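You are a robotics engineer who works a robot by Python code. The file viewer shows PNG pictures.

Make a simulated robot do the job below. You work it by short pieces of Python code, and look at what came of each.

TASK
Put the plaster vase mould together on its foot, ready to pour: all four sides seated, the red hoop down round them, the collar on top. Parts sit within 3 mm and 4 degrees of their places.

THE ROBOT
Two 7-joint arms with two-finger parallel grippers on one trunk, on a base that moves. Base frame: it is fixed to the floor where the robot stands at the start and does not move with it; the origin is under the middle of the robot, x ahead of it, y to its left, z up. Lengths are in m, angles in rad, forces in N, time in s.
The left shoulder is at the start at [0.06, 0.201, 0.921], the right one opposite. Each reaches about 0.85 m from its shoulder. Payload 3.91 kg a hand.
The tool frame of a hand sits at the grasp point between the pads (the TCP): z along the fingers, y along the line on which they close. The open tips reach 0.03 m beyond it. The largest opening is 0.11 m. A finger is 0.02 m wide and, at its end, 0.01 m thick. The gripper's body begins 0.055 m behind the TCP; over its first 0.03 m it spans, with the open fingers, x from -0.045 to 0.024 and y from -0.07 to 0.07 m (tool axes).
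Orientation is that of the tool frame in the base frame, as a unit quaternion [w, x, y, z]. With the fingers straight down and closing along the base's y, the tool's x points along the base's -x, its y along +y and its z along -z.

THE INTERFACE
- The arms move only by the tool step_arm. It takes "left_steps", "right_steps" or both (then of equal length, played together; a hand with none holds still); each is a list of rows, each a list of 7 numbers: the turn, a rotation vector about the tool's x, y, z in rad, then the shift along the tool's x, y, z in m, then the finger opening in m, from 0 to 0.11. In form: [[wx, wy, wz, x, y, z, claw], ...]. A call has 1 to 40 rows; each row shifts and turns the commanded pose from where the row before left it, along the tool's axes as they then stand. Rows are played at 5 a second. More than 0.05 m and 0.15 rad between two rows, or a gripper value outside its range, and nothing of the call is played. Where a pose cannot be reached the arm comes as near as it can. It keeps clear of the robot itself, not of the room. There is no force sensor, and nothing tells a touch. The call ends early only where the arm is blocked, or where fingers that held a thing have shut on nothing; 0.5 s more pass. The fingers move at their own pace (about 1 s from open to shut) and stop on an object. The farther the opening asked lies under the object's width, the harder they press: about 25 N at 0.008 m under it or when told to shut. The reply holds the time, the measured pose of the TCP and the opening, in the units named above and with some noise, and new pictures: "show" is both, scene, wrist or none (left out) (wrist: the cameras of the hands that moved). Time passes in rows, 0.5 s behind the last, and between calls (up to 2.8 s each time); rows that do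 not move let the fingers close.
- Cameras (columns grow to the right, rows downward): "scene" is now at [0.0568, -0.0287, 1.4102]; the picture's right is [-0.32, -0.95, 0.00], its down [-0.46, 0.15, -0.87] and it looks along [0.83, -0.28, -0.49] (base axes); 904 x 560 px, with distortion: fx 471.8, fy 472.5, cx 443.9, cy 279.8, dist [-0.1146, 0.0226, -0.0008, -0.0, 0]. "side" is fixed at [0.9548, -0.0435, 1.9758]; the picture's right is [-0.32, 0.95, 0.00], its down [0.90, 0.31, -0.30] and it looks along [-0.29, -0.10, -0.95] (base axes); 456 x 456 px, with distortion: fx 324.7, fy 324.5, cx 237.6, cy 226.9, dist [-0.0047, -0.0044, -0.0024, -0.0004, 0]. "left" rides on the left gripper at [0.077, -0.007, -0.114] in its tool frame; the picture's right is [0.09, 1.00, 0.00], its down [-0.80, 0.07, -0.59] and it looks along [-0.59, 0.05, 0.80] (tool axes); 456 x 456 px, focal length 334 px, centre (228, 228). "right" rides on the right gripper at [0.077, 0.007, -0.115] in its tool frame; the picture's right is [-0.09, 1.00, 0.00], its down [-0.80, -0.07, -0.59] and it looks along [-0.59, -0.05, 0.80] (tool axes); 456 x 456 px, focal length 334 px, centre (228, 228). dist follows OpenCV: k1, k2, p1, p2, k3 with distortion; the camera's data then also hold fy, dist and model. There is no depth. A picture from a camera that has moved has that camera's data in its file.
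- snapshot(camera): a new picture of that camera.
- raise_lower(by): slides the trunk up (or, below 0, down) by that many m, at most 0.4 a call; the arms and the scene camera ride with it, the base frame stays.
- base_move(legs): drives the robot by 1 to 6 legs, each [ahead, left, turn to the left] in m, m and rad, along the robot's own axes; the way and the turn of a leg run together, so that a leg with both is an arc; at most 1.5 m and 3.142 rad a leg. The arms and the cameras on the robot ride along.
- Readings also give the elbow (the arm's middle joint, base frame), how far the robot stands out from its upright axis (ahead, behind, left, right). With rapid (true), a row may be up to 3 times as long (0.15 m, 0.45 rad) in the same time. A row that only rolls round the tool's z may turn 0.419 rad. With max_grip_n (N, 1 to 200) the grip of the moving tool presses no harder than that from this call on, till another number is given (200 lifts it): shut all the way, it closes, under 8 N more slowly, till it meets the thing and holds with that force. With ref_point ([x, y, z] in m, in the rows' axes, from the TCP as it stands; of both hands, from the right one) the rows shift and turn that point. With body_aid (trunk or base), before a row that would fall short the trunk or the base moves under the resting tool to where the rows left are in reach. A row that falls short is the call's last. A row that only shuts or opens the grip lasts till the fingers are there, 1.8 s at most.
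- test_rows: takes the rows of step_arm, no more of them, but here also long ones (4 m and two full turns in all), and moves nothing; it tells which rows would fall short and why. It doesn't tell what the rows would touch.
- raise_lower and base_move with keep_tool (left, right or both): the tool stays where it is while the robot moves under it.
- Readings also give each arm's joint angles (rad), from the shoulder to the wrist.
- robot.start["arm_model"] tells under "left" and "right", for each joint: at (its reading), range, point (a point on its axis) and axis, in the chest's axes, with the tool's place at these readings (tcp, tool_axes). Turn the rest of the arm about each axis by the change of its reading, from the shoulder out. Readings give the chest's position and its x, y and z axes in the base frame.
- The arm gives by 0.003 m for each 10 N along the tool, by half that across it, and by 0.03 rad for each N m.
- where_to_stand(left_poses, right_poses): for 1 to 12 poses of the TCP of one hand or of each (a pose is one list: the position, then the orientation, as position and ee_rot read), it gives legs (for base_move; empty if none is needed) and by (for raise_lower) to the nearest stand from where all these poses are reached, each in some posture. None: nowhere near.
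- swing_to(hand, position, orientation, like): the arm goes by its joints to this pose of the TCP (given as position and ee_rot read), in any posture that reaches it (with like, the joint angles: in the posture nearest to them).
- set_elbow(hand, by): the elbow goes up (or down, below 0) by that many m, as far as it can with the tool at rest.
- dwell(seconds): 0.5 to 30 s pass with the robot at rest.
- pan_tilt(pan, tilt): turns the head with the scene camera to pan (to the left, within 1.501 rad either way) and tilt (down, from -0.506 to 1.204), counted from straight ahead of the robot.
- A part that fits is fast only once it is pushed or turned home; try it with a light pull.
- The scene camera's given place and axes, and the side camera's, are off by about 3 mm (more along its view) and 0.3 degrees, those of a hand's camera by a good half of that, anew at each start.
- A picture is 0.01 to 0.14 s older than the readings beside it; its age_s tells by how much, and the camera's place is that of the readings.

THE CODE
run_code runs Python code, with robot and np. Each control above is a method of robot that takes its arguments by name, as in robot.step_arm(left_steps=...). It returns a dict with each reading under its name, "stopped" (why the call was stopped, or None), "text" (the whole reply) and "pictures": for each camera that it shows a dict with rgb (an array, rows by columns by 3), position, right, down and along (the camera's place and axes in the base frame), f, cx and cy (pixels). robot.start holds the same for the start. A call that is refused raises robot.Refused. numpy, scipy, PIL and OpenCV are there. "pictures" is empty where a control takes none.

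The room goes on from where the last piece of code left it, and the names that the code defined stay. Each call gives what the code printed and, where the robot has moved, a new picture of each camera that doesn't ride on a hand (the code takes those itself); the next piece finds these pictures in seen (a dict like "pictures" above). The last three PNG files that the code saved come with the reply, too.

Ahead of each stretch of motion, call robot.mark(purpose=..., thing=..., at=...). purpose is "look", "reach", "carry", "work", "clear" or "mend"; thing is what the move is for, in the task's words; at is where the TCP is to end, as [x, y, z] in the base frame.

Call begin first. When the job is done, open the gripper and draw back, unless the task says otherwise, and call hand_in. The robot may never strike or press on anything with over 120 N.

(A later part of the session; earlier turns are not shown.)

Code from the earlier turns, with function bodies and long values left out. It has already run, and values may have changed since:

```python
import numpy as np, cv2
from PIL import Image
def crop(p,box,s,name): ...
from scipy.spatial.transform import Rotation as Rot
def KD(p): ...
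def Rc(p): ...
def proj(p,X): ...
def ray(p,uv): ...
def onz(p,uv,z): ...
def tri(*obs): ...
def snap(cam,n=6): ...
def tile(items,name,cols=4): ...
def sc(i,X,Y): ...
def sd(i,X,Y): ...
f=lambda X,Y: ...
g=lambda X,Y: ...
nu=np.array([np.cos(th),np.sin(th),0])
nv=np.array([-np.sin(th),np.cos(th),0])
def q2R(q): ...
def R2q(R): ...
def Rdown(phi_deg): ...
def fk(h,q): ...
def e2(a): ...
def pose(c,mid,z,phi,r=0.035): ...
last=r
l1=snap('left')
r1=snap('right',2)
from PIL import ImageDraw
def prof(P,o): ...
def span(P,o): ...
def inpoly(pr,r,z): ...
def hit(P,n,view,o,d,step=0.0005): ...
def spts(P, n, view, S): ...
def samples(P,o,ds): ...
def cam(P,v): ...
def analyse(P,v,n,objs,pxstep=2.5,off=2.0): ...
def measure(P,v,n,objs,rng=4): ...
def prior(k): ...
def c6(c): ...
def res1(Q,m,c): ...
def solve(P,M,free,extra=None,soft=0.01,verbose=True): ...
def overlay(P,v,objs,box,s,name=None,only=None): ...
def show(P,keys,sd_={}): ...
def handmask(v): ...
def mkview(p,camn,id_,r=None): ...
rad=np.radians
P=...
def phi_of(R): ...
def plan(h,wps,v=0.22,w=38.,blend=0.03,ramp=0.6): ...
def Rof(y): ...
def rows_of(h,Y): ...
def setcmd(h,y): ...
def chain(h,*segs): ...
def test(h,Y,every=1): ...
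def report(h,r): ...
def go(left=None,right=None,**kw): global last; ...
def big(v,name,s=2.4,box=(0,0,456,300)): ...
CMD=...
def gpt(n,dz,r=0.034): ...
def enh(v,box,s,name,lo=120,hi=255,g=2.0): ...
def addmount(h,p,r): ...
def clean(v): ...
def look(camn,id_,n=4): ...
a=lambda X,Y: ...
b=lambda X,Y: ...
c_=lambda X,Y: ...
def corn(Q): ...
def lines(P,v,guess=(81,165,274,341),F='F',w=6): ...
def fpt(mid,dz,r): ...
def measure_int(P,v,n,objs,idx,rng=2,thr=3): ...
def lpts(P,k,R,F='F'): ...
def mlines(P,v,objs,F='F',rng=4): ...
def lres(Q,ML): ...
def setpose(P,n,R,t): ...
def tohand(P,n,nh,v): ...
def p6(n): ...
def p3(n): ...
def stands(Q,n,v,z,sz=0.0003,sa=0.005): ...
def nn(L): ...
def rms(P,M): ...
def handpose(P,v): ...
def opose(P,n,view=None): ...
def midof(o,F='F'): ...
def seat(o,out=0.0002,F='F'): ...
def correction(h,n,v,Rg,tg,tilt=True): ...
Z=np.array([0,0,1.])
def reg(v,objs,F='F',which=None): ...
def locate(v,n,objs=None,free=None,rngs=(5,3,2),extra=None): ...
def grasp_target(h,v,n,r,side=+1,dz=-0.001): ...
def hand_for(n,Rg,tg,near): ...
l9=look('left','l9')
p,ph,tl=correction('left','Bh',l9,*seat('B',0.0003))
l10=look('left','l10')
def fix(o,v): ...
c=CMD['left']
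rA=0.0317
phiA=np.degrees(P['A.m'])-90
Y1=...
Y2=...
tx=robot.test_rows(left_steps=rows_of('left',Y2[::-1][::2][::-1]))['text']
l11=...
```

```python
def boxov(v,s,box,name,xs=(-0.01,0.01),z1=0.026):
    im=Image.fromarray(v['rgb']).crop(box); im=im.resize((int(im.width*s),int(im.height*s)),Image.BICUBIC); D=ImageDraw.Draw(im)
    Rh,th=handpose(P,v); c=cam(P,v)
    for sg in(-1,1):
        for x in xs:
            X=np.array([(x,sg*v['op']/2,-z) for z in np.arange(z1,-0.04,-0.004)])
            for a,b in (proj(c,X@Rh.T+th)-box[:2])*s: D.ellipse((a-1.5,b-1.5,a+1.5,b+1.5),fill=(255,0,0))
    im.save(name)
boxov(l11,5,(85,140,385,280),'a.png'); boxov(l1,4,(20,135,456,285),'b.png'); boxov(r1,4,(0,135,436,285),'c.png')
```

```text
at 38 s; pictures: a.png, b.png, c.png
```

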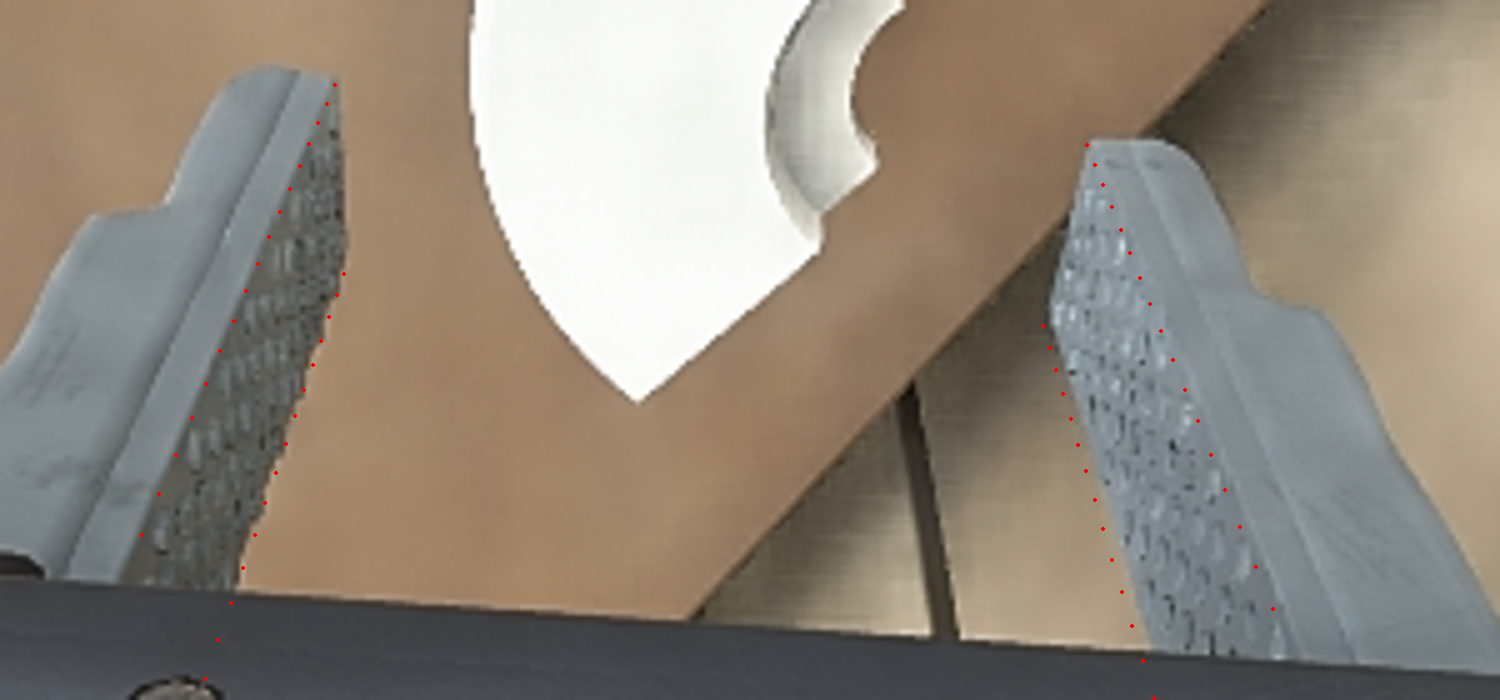

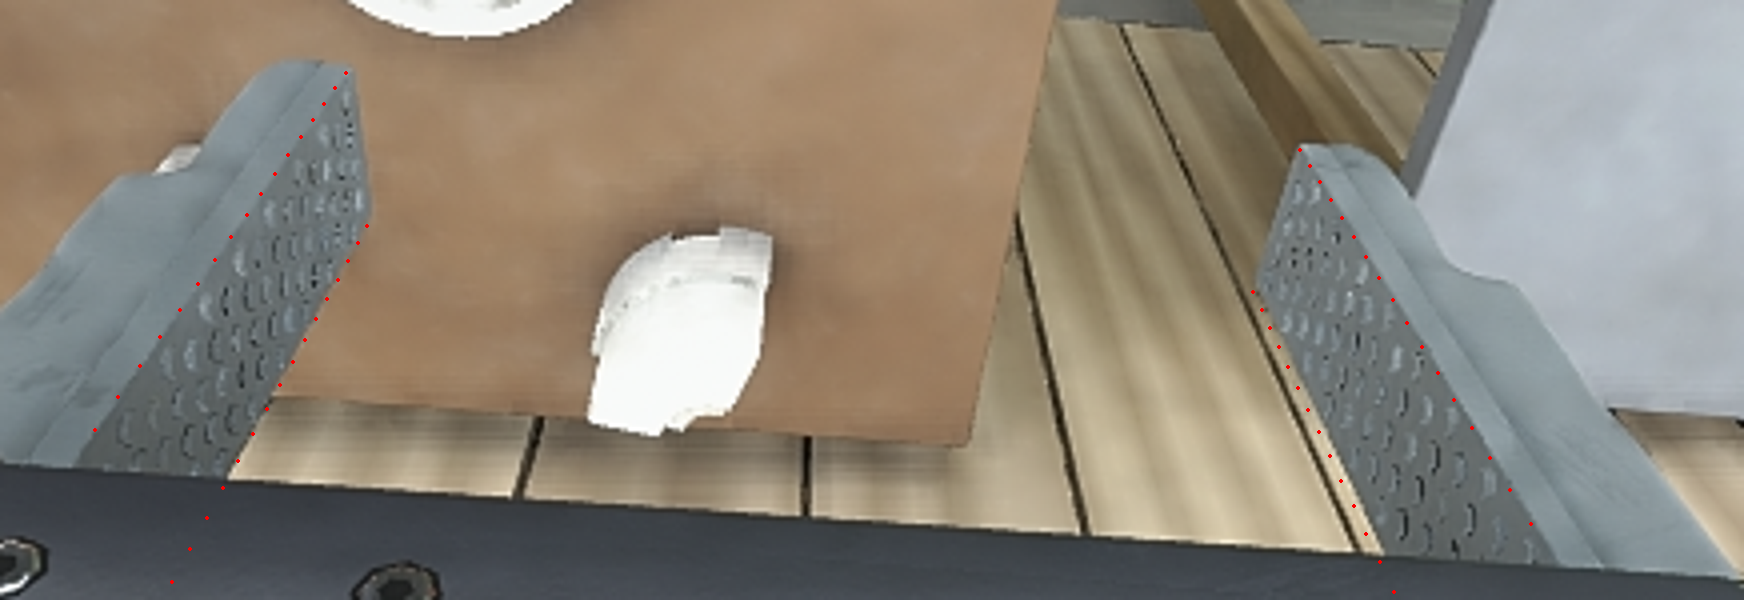

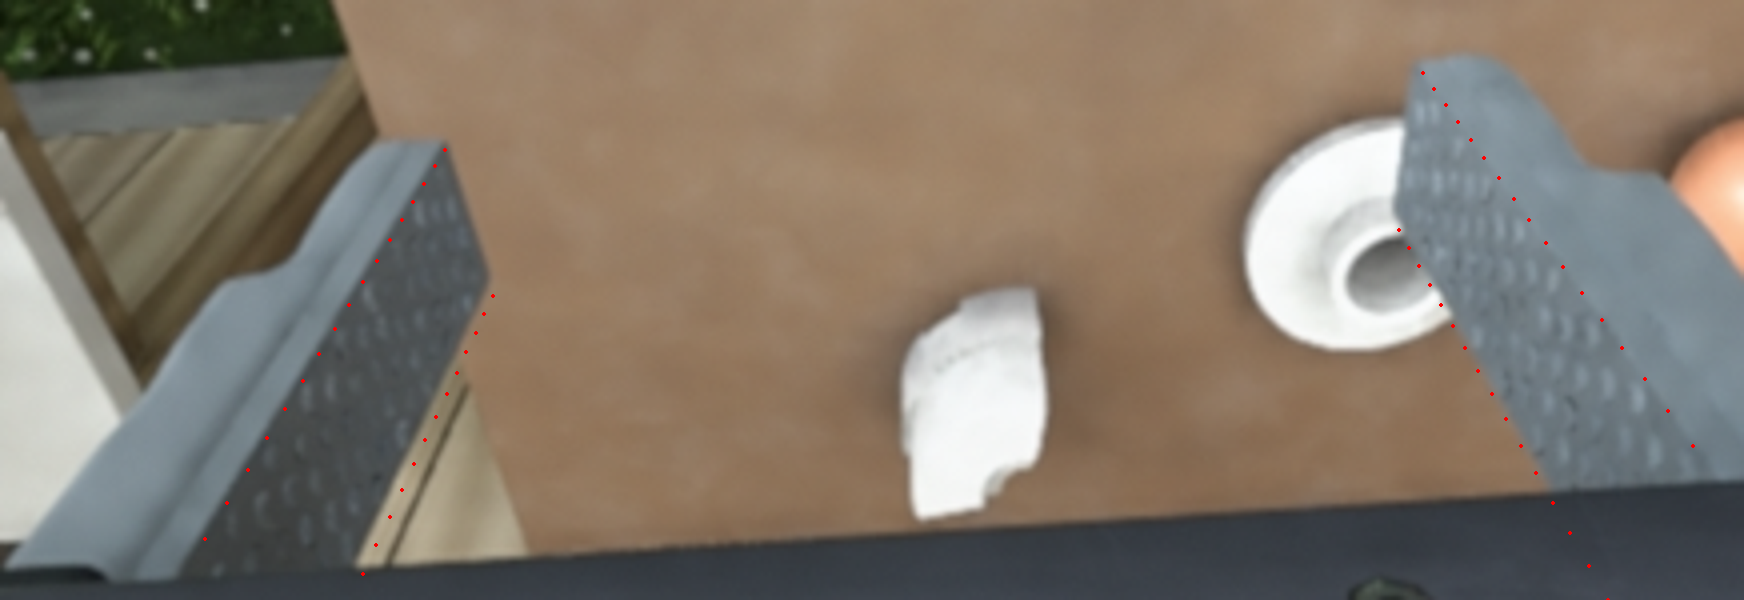

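```python
p,ph=grasp_target('left',l11,'A2',0.0319,side=-1); p=p-0.0006*e2(ph)
go(left=chain('left',([(p,ph,0.062)],dict(v=0.1,ramp=0.4)),('grip',0.036)))
l12=look('left','l12'); tohand(P,'A2','Ah',l12); show(P,p6('Ah'))
M12=locate(l12,'Ah',free=p6('Ah'),extra=lambda Q:stands(Q,'Ah',l12,Q['zT'],0.001,0.01))
overlay(P,l12,['Ah'],(100,20,350,290),4,'a.png')
```

```text
shift [ -2.3  -1.8 -53. ] dphi -0.3
left t 40.5 stopped None pos [1.0008, 0.0502, 0.9291] err mm [ 0.7 -1.2  0.2] rot err deg [-0.02  0.16  0.06] open 0.045 
  q [0.354, 0.927, 0.346, 1.248, -0.724, 1.07, -0.819] elbow [0.7637, 0.1843, 1.287] chest [0.3628, -0.0722, 1.1265]
l12 tcp by camera [1.0002 0.0511 0.9291] minus cmd mm [ 0.1 -0.3  0.3] rot [-0.08  0.27  0.18]
Ah.x 0.3±0.0; Ah.y -34.0±0.0; Ah.z -88.4±0.0; Ah.m 89.9±0.0; Ah.a -0.3±0.0; Ah.b -0.0±0.0
Ah.x 1.4±0.3; Ah.y -32.4±0.2; Ah.z -88.7±0.4; Ah.m 90.5±0.4; Ah.a -0.4±0.2; Ah.b -0.1±0.4
[('l12', 'Ah', 64, 0.12)]
at 41 s; pictures: scene, side, a.png
```

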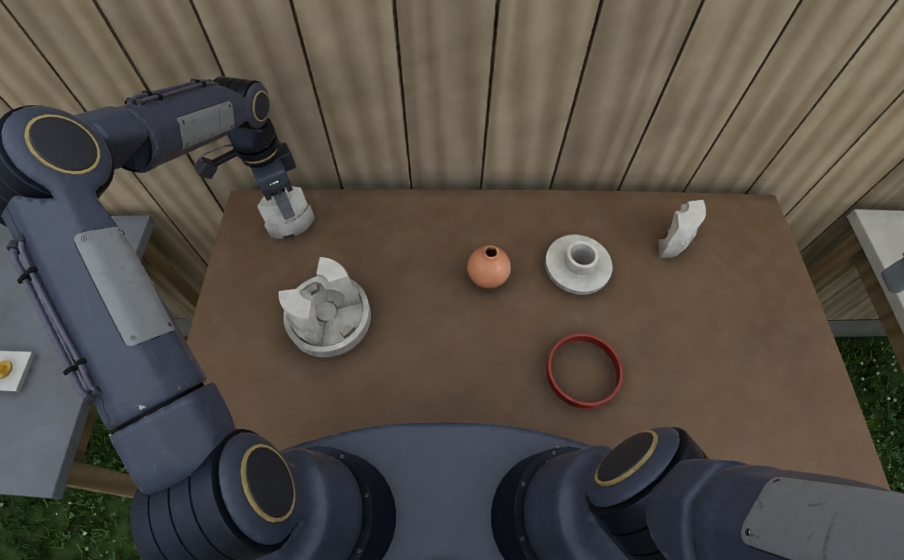

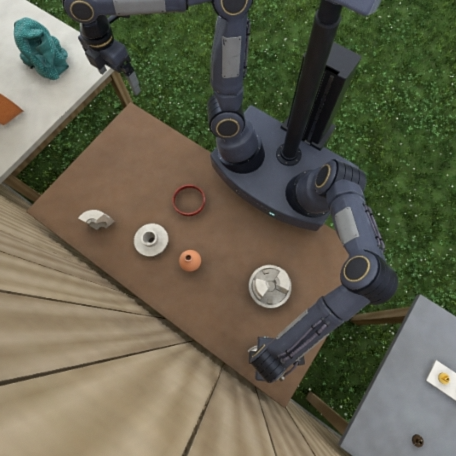

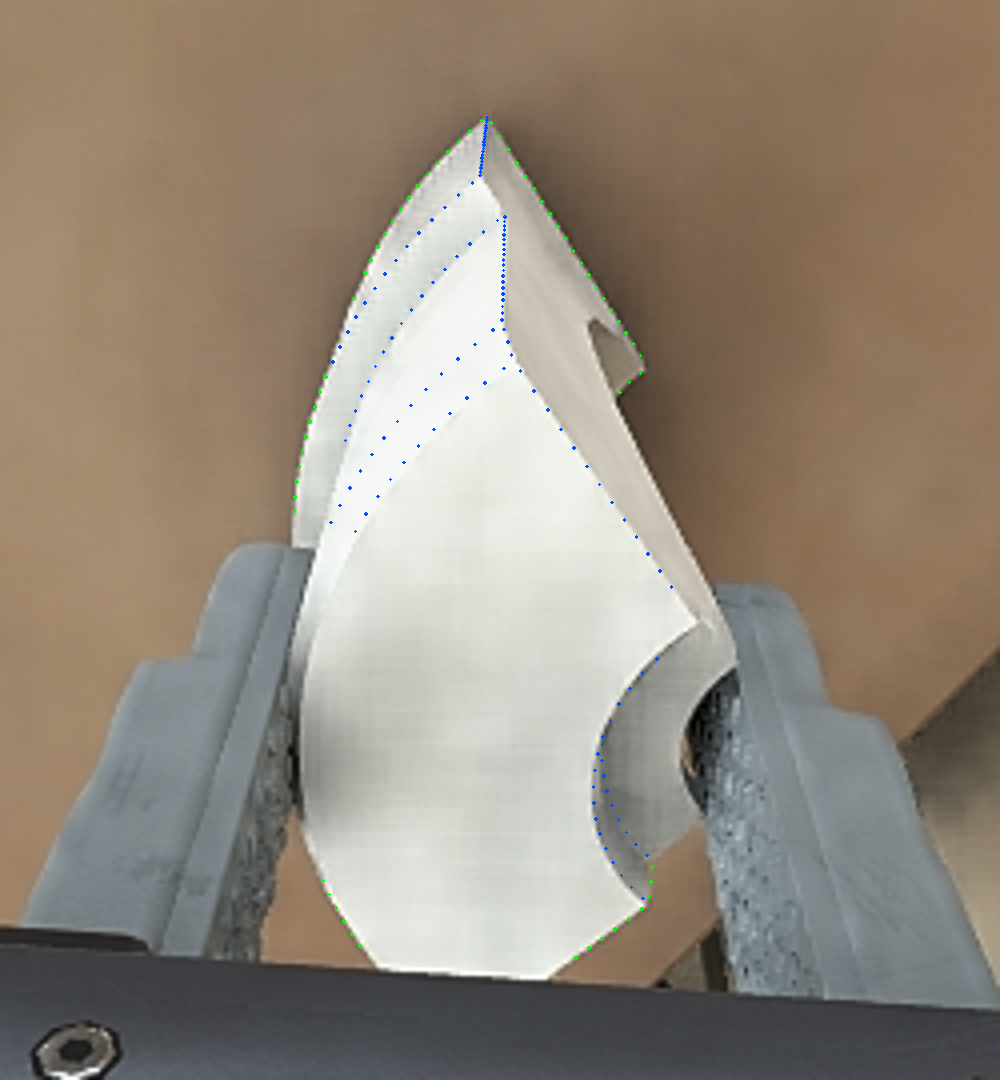

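```python
def outline(o,R,t):
    a=np.linspace(-.5,.5,30)*P['s'+o]; r=np.linspace(0.013,0.06,25)
    X=np.vstack([np.c_[0.06*np.cos(a),0.06*np.sin(a)],np.outer(r,[np.cos(a[0]),np.sin(a[0])]),np.outer(r,[np.cos(a[-1]),np.sin(a[-1])])]); return X@R[:2,:2].T+t[:2]
def clearance(Y,n,others):
    B=np.vstack([outline(m[0],*opose(P,m)) for m in others]); out=[]
    for y in Y:
        Rz=Rot.from_rotvec([0,0,rad(y[3])]).as_matrix(); A=outline(n[0],Rz@Rot.from_rotvec([0,0,P[n+'.m']]).as_matrix(),y[:3]+Rz@[P[n+'.x'],P[n+'.y'],0])
        out.append(round(1000*np.linalg.norm(A[:,None]-B[None],axis=2).min()))
    return out
pg,pg_phi=hand_for('Ah',*seat('A'),301); print(pg,pg_phi)
c=CMD['left']; o=e2(np.degrees(midof('A')))
Y=plan('left',[(c['p']+0.045*Z,c['phi']+4,0.036),(pg+0.025*Z+0.045*o,pg_phi-1,0.036),(pg+0.017*Z+0.008*o,pg_phi,0.036)],v=[0.12,0.12,0.06],w=41,blend=0.015,ramp=0.5)
cl=clearance(Y,'Ah',['Bf','Cf']); print(len(Y),cl)
if min(cl)>=5:
    robot.mark(purpose='carry',thing='third mould side',at=pg.tolist())
    go(left=Y)
    l13=look('left','l13'); ob=['F','Cf','Bf','Ah']
    M13,ML13=reg(l13,ob); correction('left','Ah',l13,*seat('A'))
    overlay(P,l13,ob,(130,0,456,285),3.6,'a.png')
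```

```text
[0.811  0.0313 0.9508] 301.0911621346369
32 [141, 141, 141, 137, 130, 124, 117, 110, 102, 94, 87, 79, 71, 63, 57, 52, 47, 44, 42, 41, 40, 39, 39, 37, 36, 35, 34, 29, 21, 13, 8, 6]
left t 47.3 stopped None pos [0.8183, 0.035, 0.9691] err mm [ 0.5 -0.4  1.3] rot err deg [-0.03  0.41 -0.17] open 0.045 
  q [-0.335, 0.524, -0.454, 1.991, -0.204, 0.665, 2.491] elbow [0.64, 0.1093, 1.4184] chest [0.3623, -0.0725, 1.1262]
l13 tcp by camera [0.8189 0.0342 0.9689] minus cmd mm [ 1.  -1.3  1.1] rot [ 0.02  0.36 -0.12]
l13.w0 -0.9±0.7; l13.w1 1.5±0.7; l13.w2 0.6±0.8; l13.t0 -1.5±0.2; l13.t1 -0.8±0.2; l13.t2 0.1±0.2
[('l13', 'F', 117, 0.11)]
shift mm [-10.1  -3.8 -17.2] rot deg [ 0.2  -0.56  0.15]
at 47 s; pictures: scene, side, a.png
```

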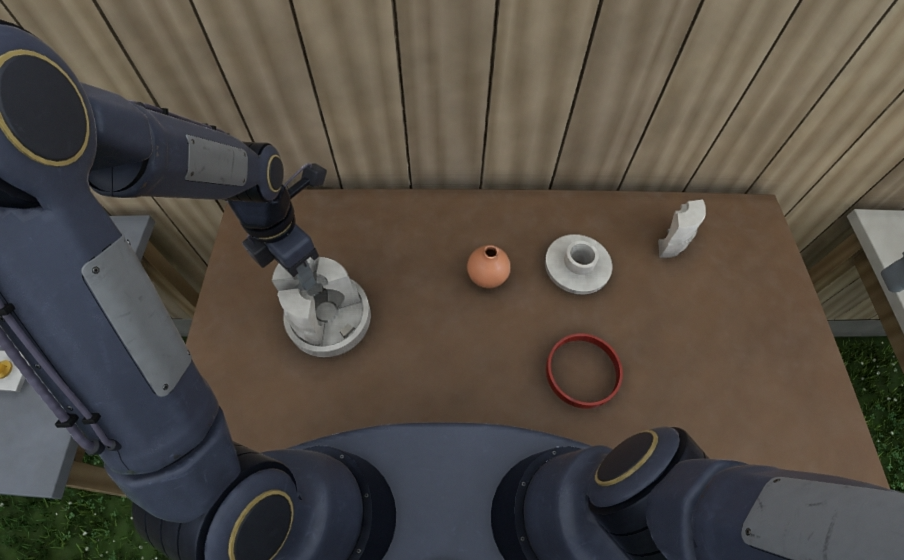

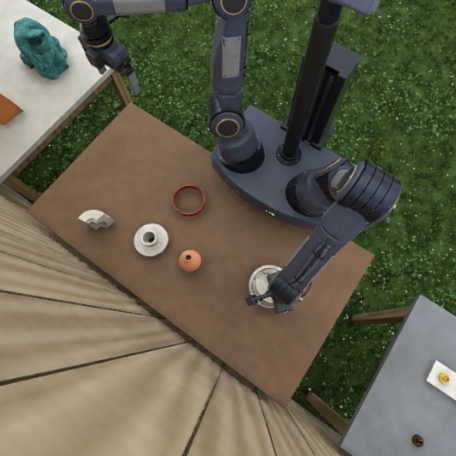

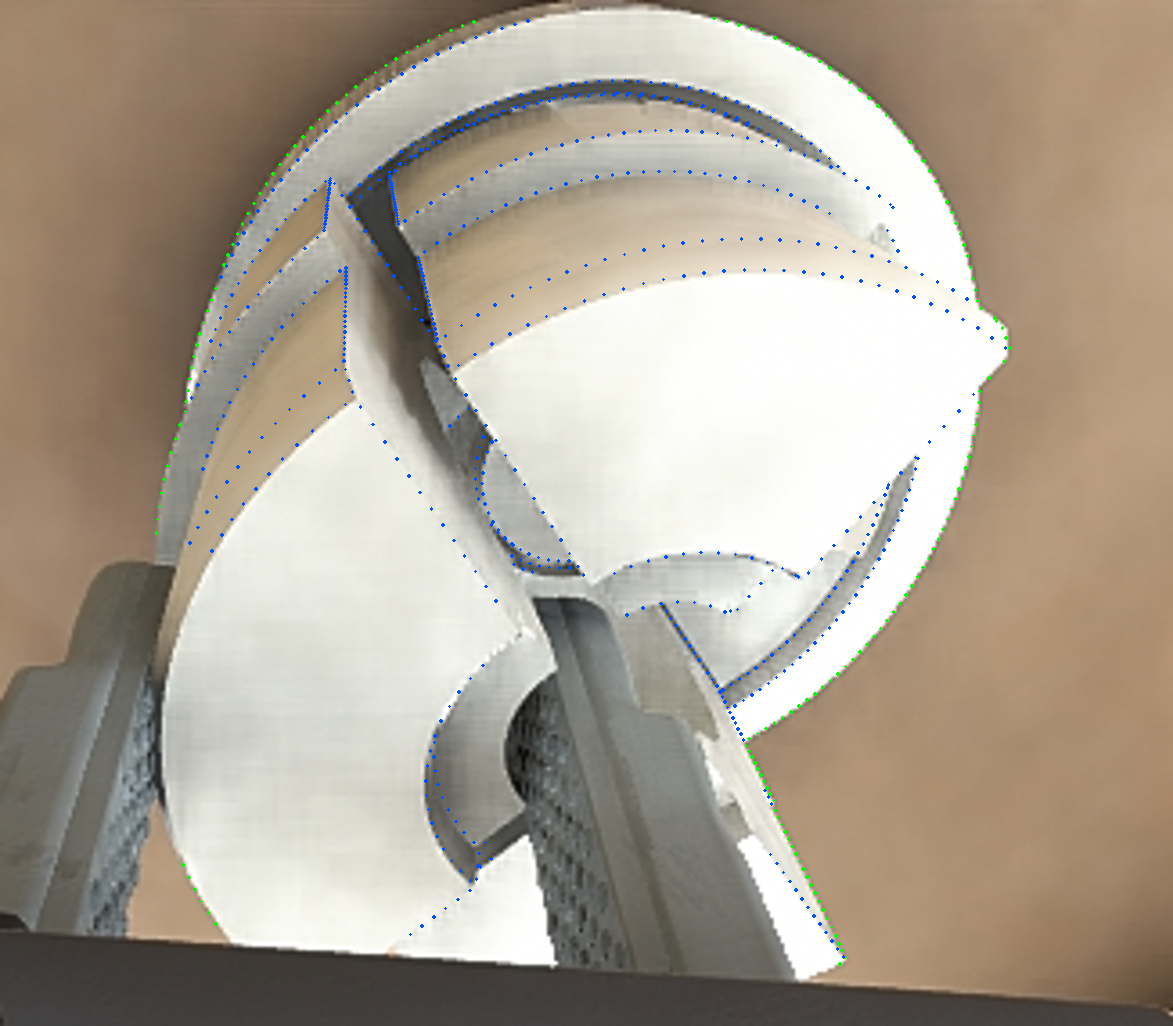

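```python
p,ph,tl=correction('left','Ah',l13,*seat('A',0.001))
go(left=plan('left',[(p+0.010*Z,ph,0.036,tl*0.7)],v=0.025,ramp=0.3,blend=0))
l14=look('left','l14')
M14,ML14=reg(l14,ob); correction('left','Ah',l14,*seat('A'))
overlay(P,l14,ob,(130,0,456,285),3.6,'a.png')
```

```text
shift mm [ -9.4  -3.4 -17.2] rot deg [ 0.2  -0.56  0.15]
left t 48.6 stopped None pos [0.8094, 0.0307, 0.9612] err mm [ 1.  -1.4  0.6] rot err deg [0.26 0.16 0.1 ] open 0.045 
  q [-0.365, 0.532, -0.469, 2.033, -0.215, 0.618, 2.529] elbow [0.6399, 0.1006, 1.4203] chest [0.3623, -0.0725, 1.1262]
l14 tcp by camera [0.8094 0.0308 0.9611] minus cmd mm [ 1.  -1.3  0.5] rot [0.25 0.19 0.14]
l14.w0 -0.2±0.7; l14.w1 0.9±0.7; l14.w2 0.3±0.8; l14.t0 -1.0±0.2; l14.t1 -0.1±0.2; l14.t2 -0.0±0.2
[('l14', 'F', 117, 0.12)]
shift mm [  0.1  -0.5 -10.1] rot deg [-0.18 -0.05 -0.27]
at 49 s; pictures: scene, side, a.png
```

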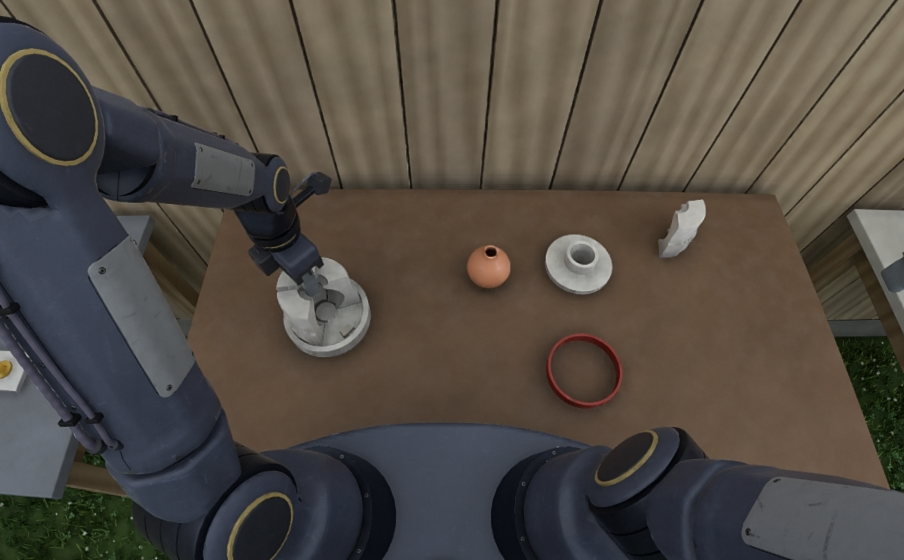

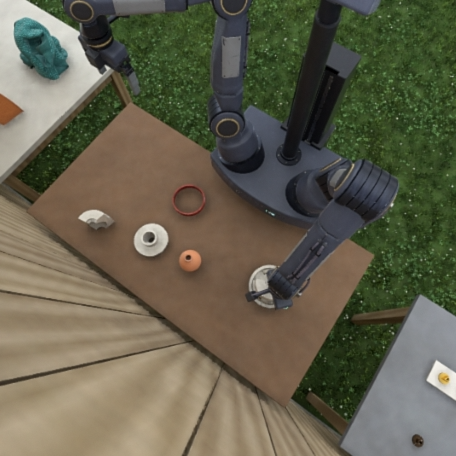

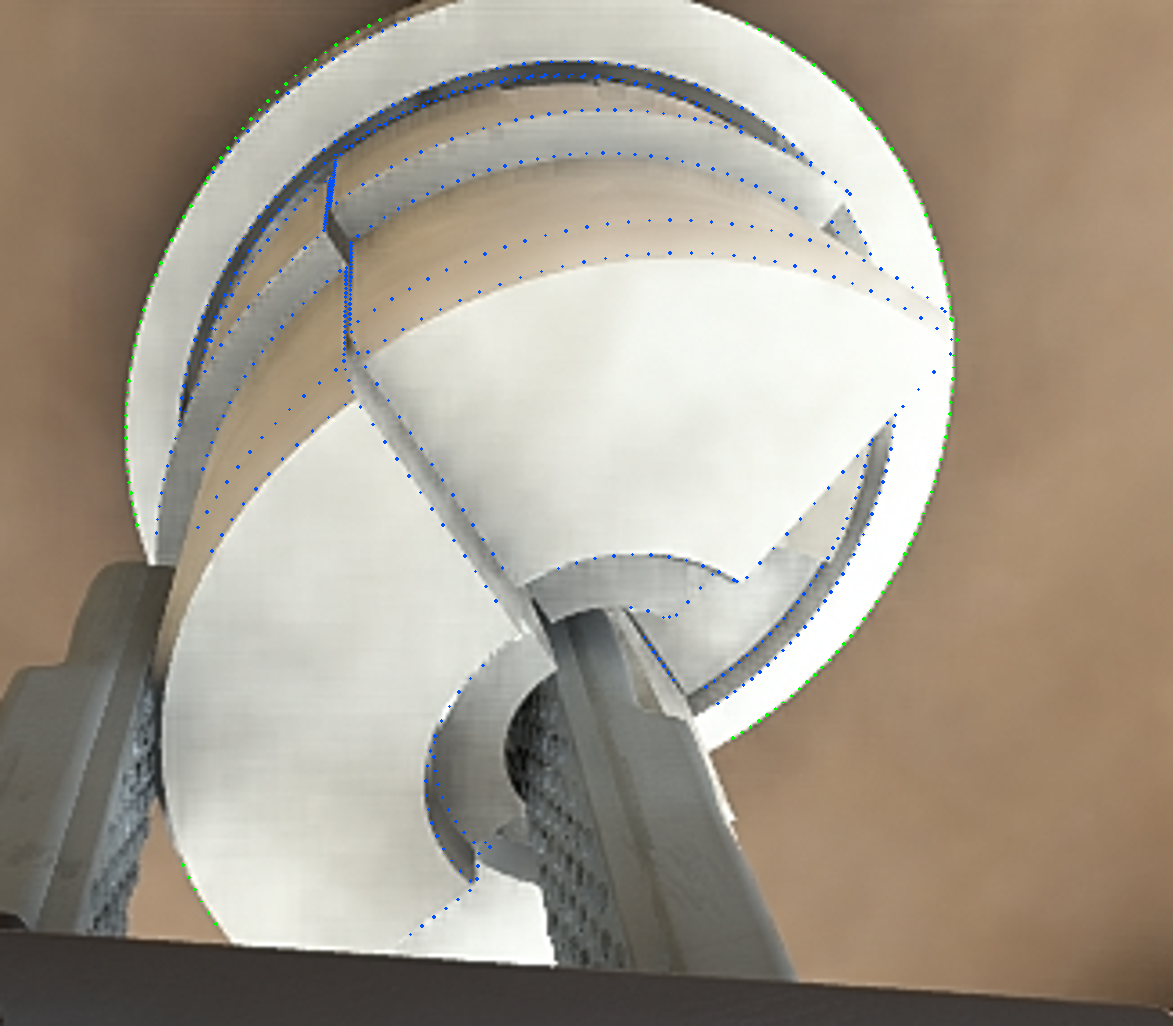

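```python
p,ph,tl=correction('left','Ah',l14,*seat('A',0.0004),tilt=False)
go(left=plan('left',[(p-0.001*Z,ph,0.036,tl)],v=0.02,ramp=0.3,blend=0))
l15=look('left','l15')
M15,ML15=reg(l15,ob); correction('left','Ah',l15,*seat('A'))
overlay(P,l15,ob,(130,0,456,285),3.6,'a.png')
```

```text
shift mm [  0.4  -0.7 -10.1] rot deg [-0.18 -0.05 -0.27]
left t 49.8 stopped None pos [0.8093, 0.0307, 0.9513] err mm [ 0.6 -0.7  1.7] rot err deg [ 0.09 -0.14 -0.14] open 0.045 
  q [-0.351, 0.557, -0.464, 2.04, -0.213, 0.576, 2.517] elbow [0.6458, 0.0982, 1.4179] chest [0.3622, -0.0726, 1.1263]
l15 tcp by camera [0.8093 0.0314 0.9513] minus cmd mm [ 0.6 -0.1  1.7] rot [ 0.12 -0.07 -0.06]
l15.w0 -1.0±0.7; l15.w1 0.8±0.7; l15.w2 0.4±0.8; l15.t0 -0.9±0.2; l15.t1 -0.9±0.2; l15.t2 -0.4±0.2
[('l15', 'F', 114, 0.13)]
shift mm [-0.3 -0.2  0.1] rot deg [-0.01  0.23  0.2 ]
at 50 s; pictures: scene, side, a.png
```

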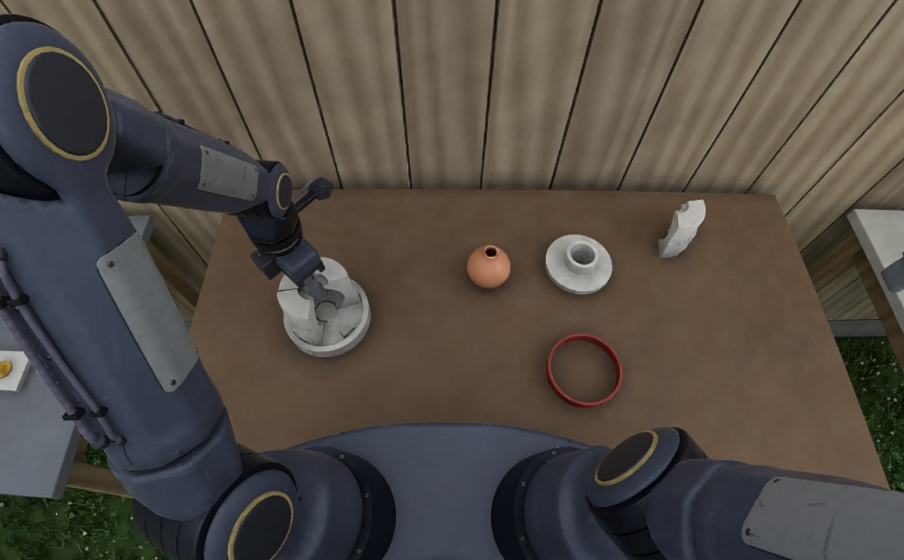

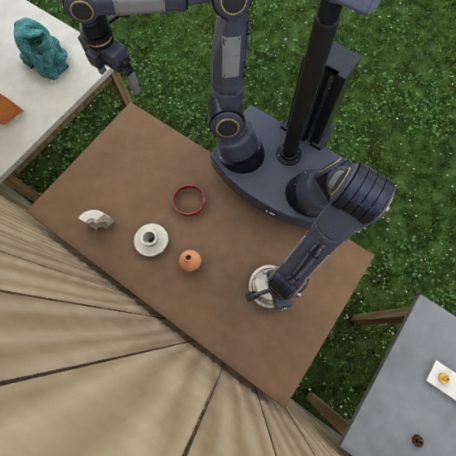

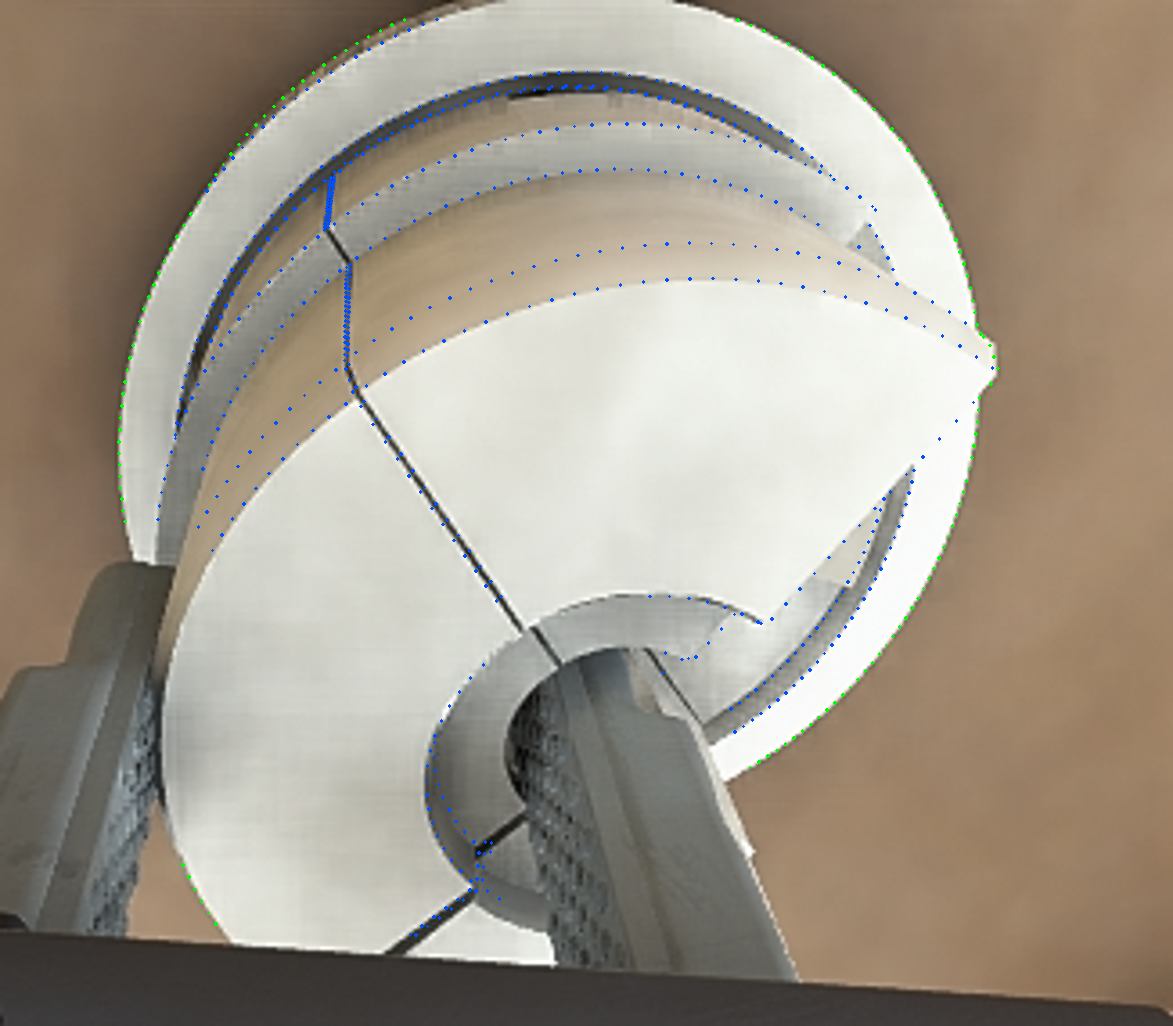

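```python
fix('A',l15)
c=CMD['left']; park=0.76*nu+0.50*nv+1.12*Z
Y1=chain('left',('grip',0.053),([(c['p']+0.065*Z,c['phi'],0.053,c['tilt']),(park,c['phi'],0.053)],dict(v=[0.12,0.2],blend=0.012,ramp=0.4)))
print(np.round(Y1[:,:3]-c['p'],4)[:6]); test('left',Y1)
phiD=np.degrees(P['D.m'])-90; rD=0.032; print(phiD,CMD['right'])
Y3=plan('right',[(gpt('D',0.12,rD),phiD+4,0.072),(gpt('D',0.052,rD),phiD,0.07)])
mD=np.degrees(midof('D'))
Y2=chain('right',([(gpt('D',0.12,rD),phiD+4,0.072),(gpt('D',0.0,rD),phiD,0.07)],),([(gpt('D',0.12,rD),phiD,0.04),(fpt(mD,0.1,rD+0.1),mD-90,0.04),(fpt(mD,0.02,rD+0.04),mD-90,0.04),(fpt(mD,0,rD),mD-90,0.04)],))
robot.mark(purpose='clear',thing='third mould side',at=park.tolist())
go(left=Y1)
tx=robot.test_rows(right_steps=rows_of('right',Y2[::-1][::2][::-1]))['text']; print(tx)
if 'every row is in reach' in tx and not last['stopped']:
    robot.mark(purpose='reach',thing='fourth mould side',at=gpt('D',0,rD).tolist())
    go(right=Y3)
    r2=look('right','r2'); big(r2,'a.png')
    P['D2.x'],P['D2.y'],P['D2.m']=P['D.x'],P['D.y'],P['D.m']
    show(P,p3('D')); Mr2=locate(r2,'D2',free=p3('D2')+c6('r2'),rngs=(7,4,2))
    overlay(P,r2,['D2'],(140,20,300,240),5,'b.png')
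```

```text
[[0.     0.     0.    ]
 [0.     0.     0.0056]
 [0.     0.     0.0224]
 [0.     0.     0.0447]
 [0.0016 0.006  0.0657]
 [0.0094 0.0361 0.0812]]
13 rows: every row is in reach
117.86383543774826 {'p': array([ 0.4466, -0.5518,  1.2879]), 'phi': np.float64(164.01548236585867), 'op': 0.11, 'tilt': array([0., 0.])}
left t 53.5 stopped None pos [0.8694, 0.2657, 1.121] err mm [-0.6 -0.3  1. ] rot err deg [ 0.    0.   -0.04] open 0.0529 
  q [0.003, 0.25, -0.606, 1.525, -0.161, 1.22, 1.848] elbow [0.5847, 0.1901, 1.4346] chest [0.3622, -0.0719, 1.1263]
every row is in reach
right t 57.2 stopped None pos [0.761, -0.6444, 0.9826] err mm [ 0.3 -1.2  0.8] rot err deg [0.12 0.2  0.03] open 0.07 
  q [0.541, 0.752, 0.26, 1.187, -0.555, 1.15, 0.656] elbow [0.5017, -0.5268, 1.3166] chest [0.3638, -0.0726, 1.1262]
r2 tcp by camera [ 0.7611 -0.6429  0.9831] minus cmd mm [0.4 0.3 1.3] rot [0.1  0.13 0.04]
D.x 789.0±0.0; D.y -628.2±0.0; D.m 207.9±0.0
D2.x 788.9±0.4; D2.y -626.8±0.5; D2.m 208.7±0.2; r2.w0 -0.0±0.8; r2.w1 0.1±0.8; r2.w2 0.1±0.8; r2.t0 0.0±0.4; r2.t1 -0.2±0.4; r2.t2 0.2±0.3
[('r2', 'D2', 132, 0.18)]
at 57 s; pictures: scene, side, a.png, b.png
```

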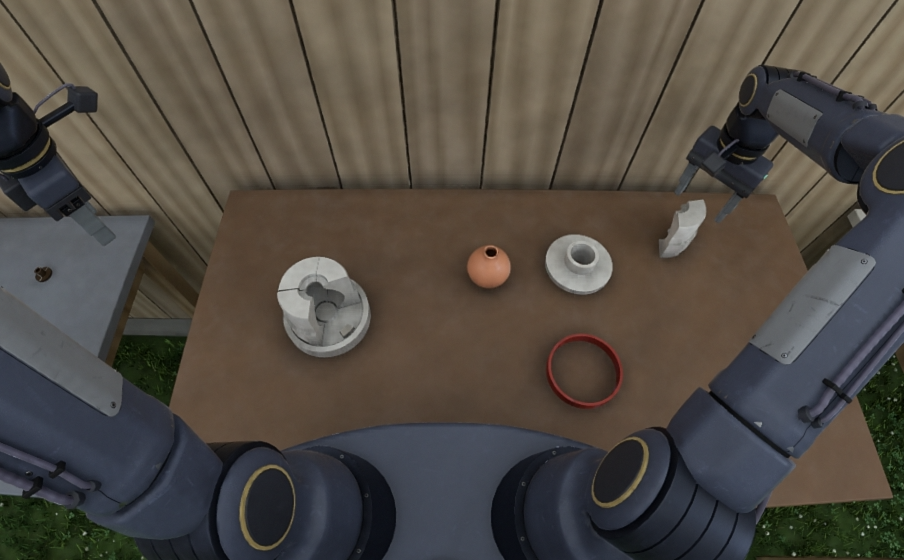

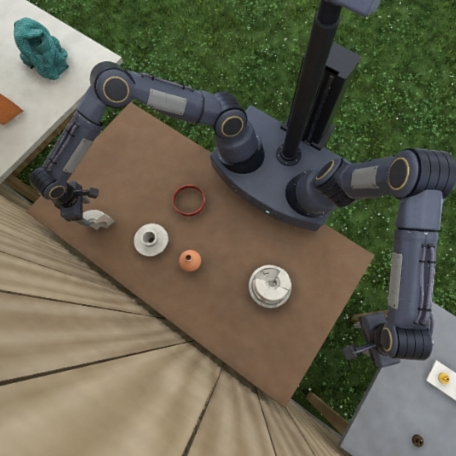

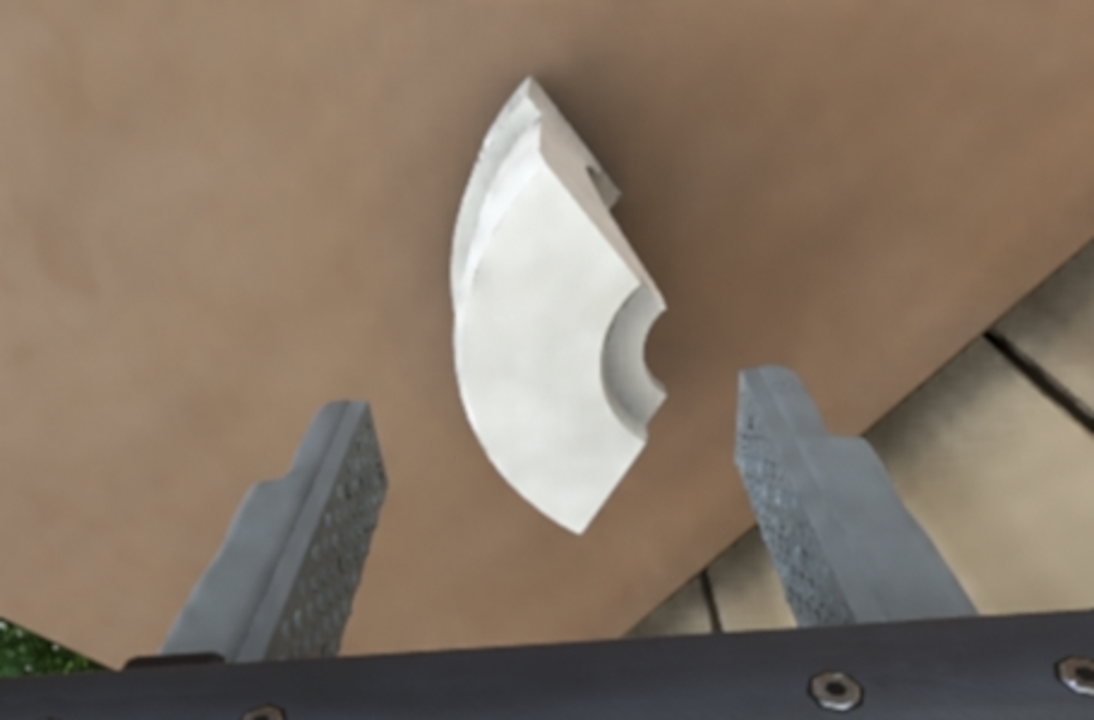

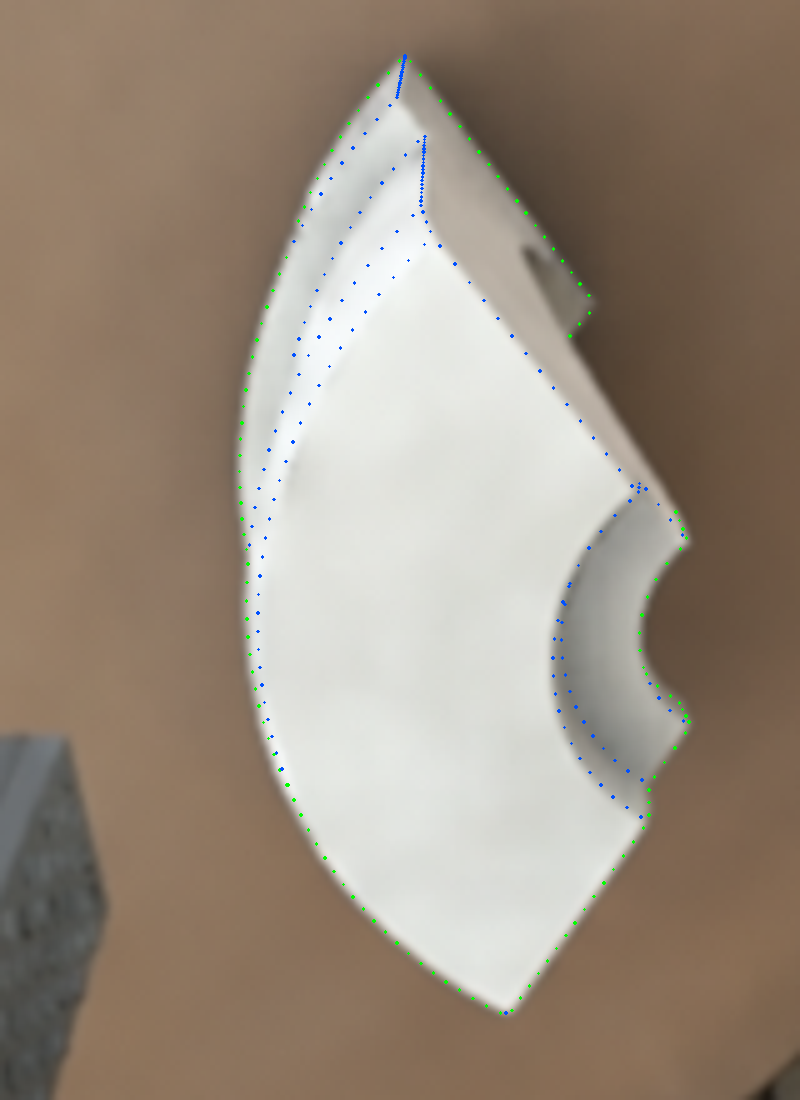

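```python
p,ph=grasp_target('right',r2,'D2',0.0316,side=-1); p=p-0.0012*e2(ph)
go(right=chain('right',([(p,ph,0.062)],dict(v=0.1,ramp=0.4)),('grip',0.036)))
r3=look('right','r3'); tohand(P,'D2','Dh',r3); show(P,p6('Dh'))
Mr3=locate(r3,'Dh',free=p6('Dh'),extra=lambda Q:stands(Q,'Dh',r3,Q['zT'],0.001,0.01))
overlay(P,r3,['Dh'],(100,10,350,280),4,'a.png')
```

```text
shift [  0.1   1.  -54. ] dphi 0.83
right t 59.2 stopped None pos [0.7605, -0.6433, 0.9282] err mm [-0.9 -0.   0.4] rot err deg [ 0.14 -0.22 -0.29] open 0.0456 
  q [0.574, 0.841, 0.26, 1.21, -0.602, 1.04, 0.675] elbow [0.5112, -0.5386, 1.2935] chest [0.3639, -0.0732, 1.1274]
r3 tcp by camera [ 0.7609 -0.6427  0.9278] minus cmd mm [-0.6  0.5  0.1] rot [-0.02 -0.12 -0.23]
Dh.x 0.8±0.0; Dh.y -32.1±0.0; Dh.z -87.3±0.0; Dh.m 90.3±0.0; Dh.a 0.1±0.0; Dh.b -0.1±0.0
Dh.x 0.8±0.2; Dh.y -30.5±0.2; Dh.z -88.1±0.4; Dh.m 89.8±0.4; Dh.a 0.2±0.2; Dh.b 0.2±0.4
[('r3', 'Dh', 63, 0.09)]
at 59 s; pictures: scene, side, a.png
```

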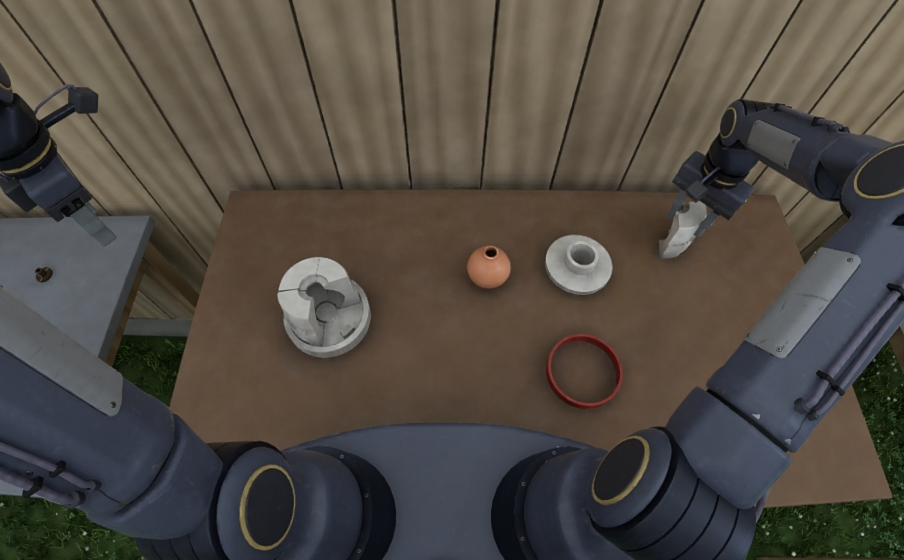

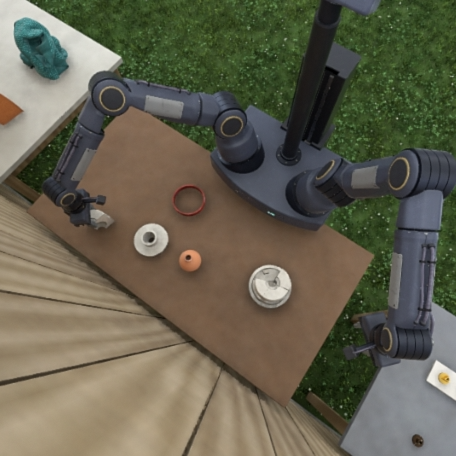

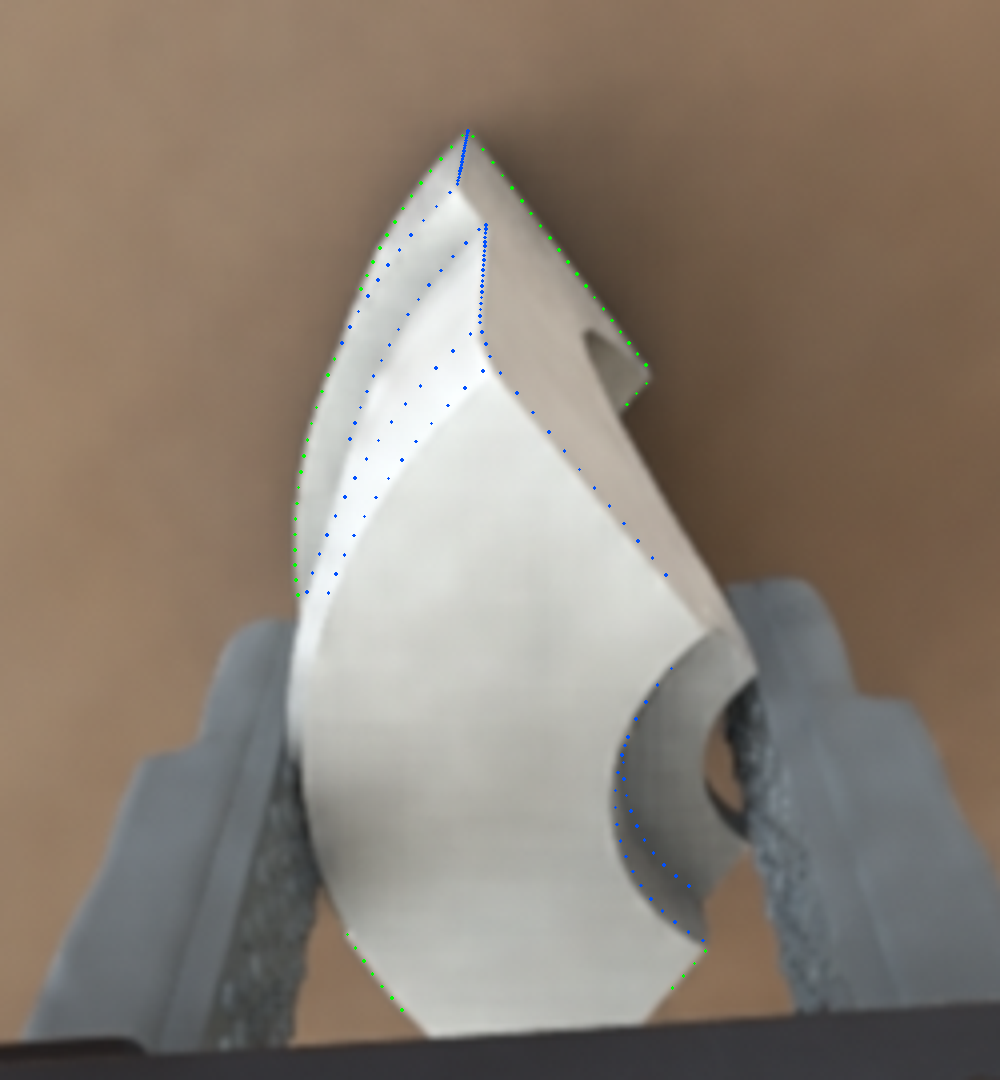

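```python
pg,pg_phi=hand_for('Dh',*seat('D'),128); print(pg,pg_phi)
c=CMD['right']; o=e2(mD)
Y=plan('right',[(c['p']+0.06*Z,c['phi'],0.036),(np.array([0.725,-0.44,1.045]),c['phi']+3,0.036),(np.array([0.705,-0.22,1.045]),pg_phi-2,0.036),(pg+0.032*Z+0.055*o,pg_phi,0.036),(pg+0.028*Z+0.009*o,pg_phi,0.036)],v=[0.14,0.2,0.2,0.16,0.06],w=41,blend=0.035,ramp=0.5)
cl=clearance(Y,'Dh',['Bf','Cf']); print(len(Y),cl); print(np.round(Y[:,:3],3))
tx=robot.test_rows(right_steps=rows_of('right',Y))['text']; print(tx)
if min(cl)>=5 and 'every row is in reach' in tx:
    robot.mark(purpose='carry',thing='fourth mould side',at=pg.tolist())
    go(right=Y)
    r4=look('right','r4'); ob=['F','Cf','Bf','Af','Dh']
    overlay(P,r4,ob,(130,0,456,285),3.6,'a.png')
```

```text
[ 0.7603 -0.0066  0.9502] 128.6658601922651
26 [557, 556, 550, 532, 501, 467, 432, 397, 363, 328, 293, 259, 224, 189, 158, 130, 105, 83, 64, 49, 42, 34, 24, 15, 9, 8]
[[ 0.761 -0.643  0.933]
 [ 0.761 -0.642  0.949]
 [ 0.76  -0.637  0.972]
 [ 0.757 -0.618  0.991]
 [ 0.751 -0.586  1.004]
 [ 0.745 -0.55   1.014]
 [ 0.738 -0.513  1.024]
 [ 0.732 -0.476  1.034]
 [ 0.726 -0.438  1.041]
 [ 0.722 -0.4    1.044]
 [ 0.718 -0.362  1.045]
 [ 0.714 -0.323  1.045]
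 [ 0.711 -0.284  1.045]
 [ 0.708 -0.247  1.044]
 [ 0.707 -0.212  1.039]
 [ 0.708 -0.181  1.031]
 [ 0.71  -0.152  1.021]
 [ 0.712 -0.122  1.011]
 [ 0.714 -0.093  1.001]
 [ 0.716 -0.066  0.991]
 [ 0.721 -0.045  0.984]
 [ 0.728 -0.033  0.981]
 [ 0.737 -0.025  0.98 ]
 [ 0.746 -0.018  0.979]
 [ 0.751 -0.014  0.978]
 [ 0.753 -0.012  0.978]]
every row is in reach
right t 65.3 stopped None pos [0.7541, -0.0119, 0.9785] err mm [0.9 0.3 0.3] rot err deg [ 0.05 -0.15 -0.26] open 0.0456 
  q [-0.611, 1.052, 0.419, 1.504, -0.689, 1.044, 1.977] elbow [0.6229, -0.2523, 1.3414] chest [0.3645, -0.0699, 1.1252]
r4 tcp by camera [ 0.7541 -0.0113  0.9779] minus cmd mm [ 0.8  0.9 -0.3] rot [ 0.05 -0.17 -0.06]
at 65 s; pictures: scene, side, a.png
```

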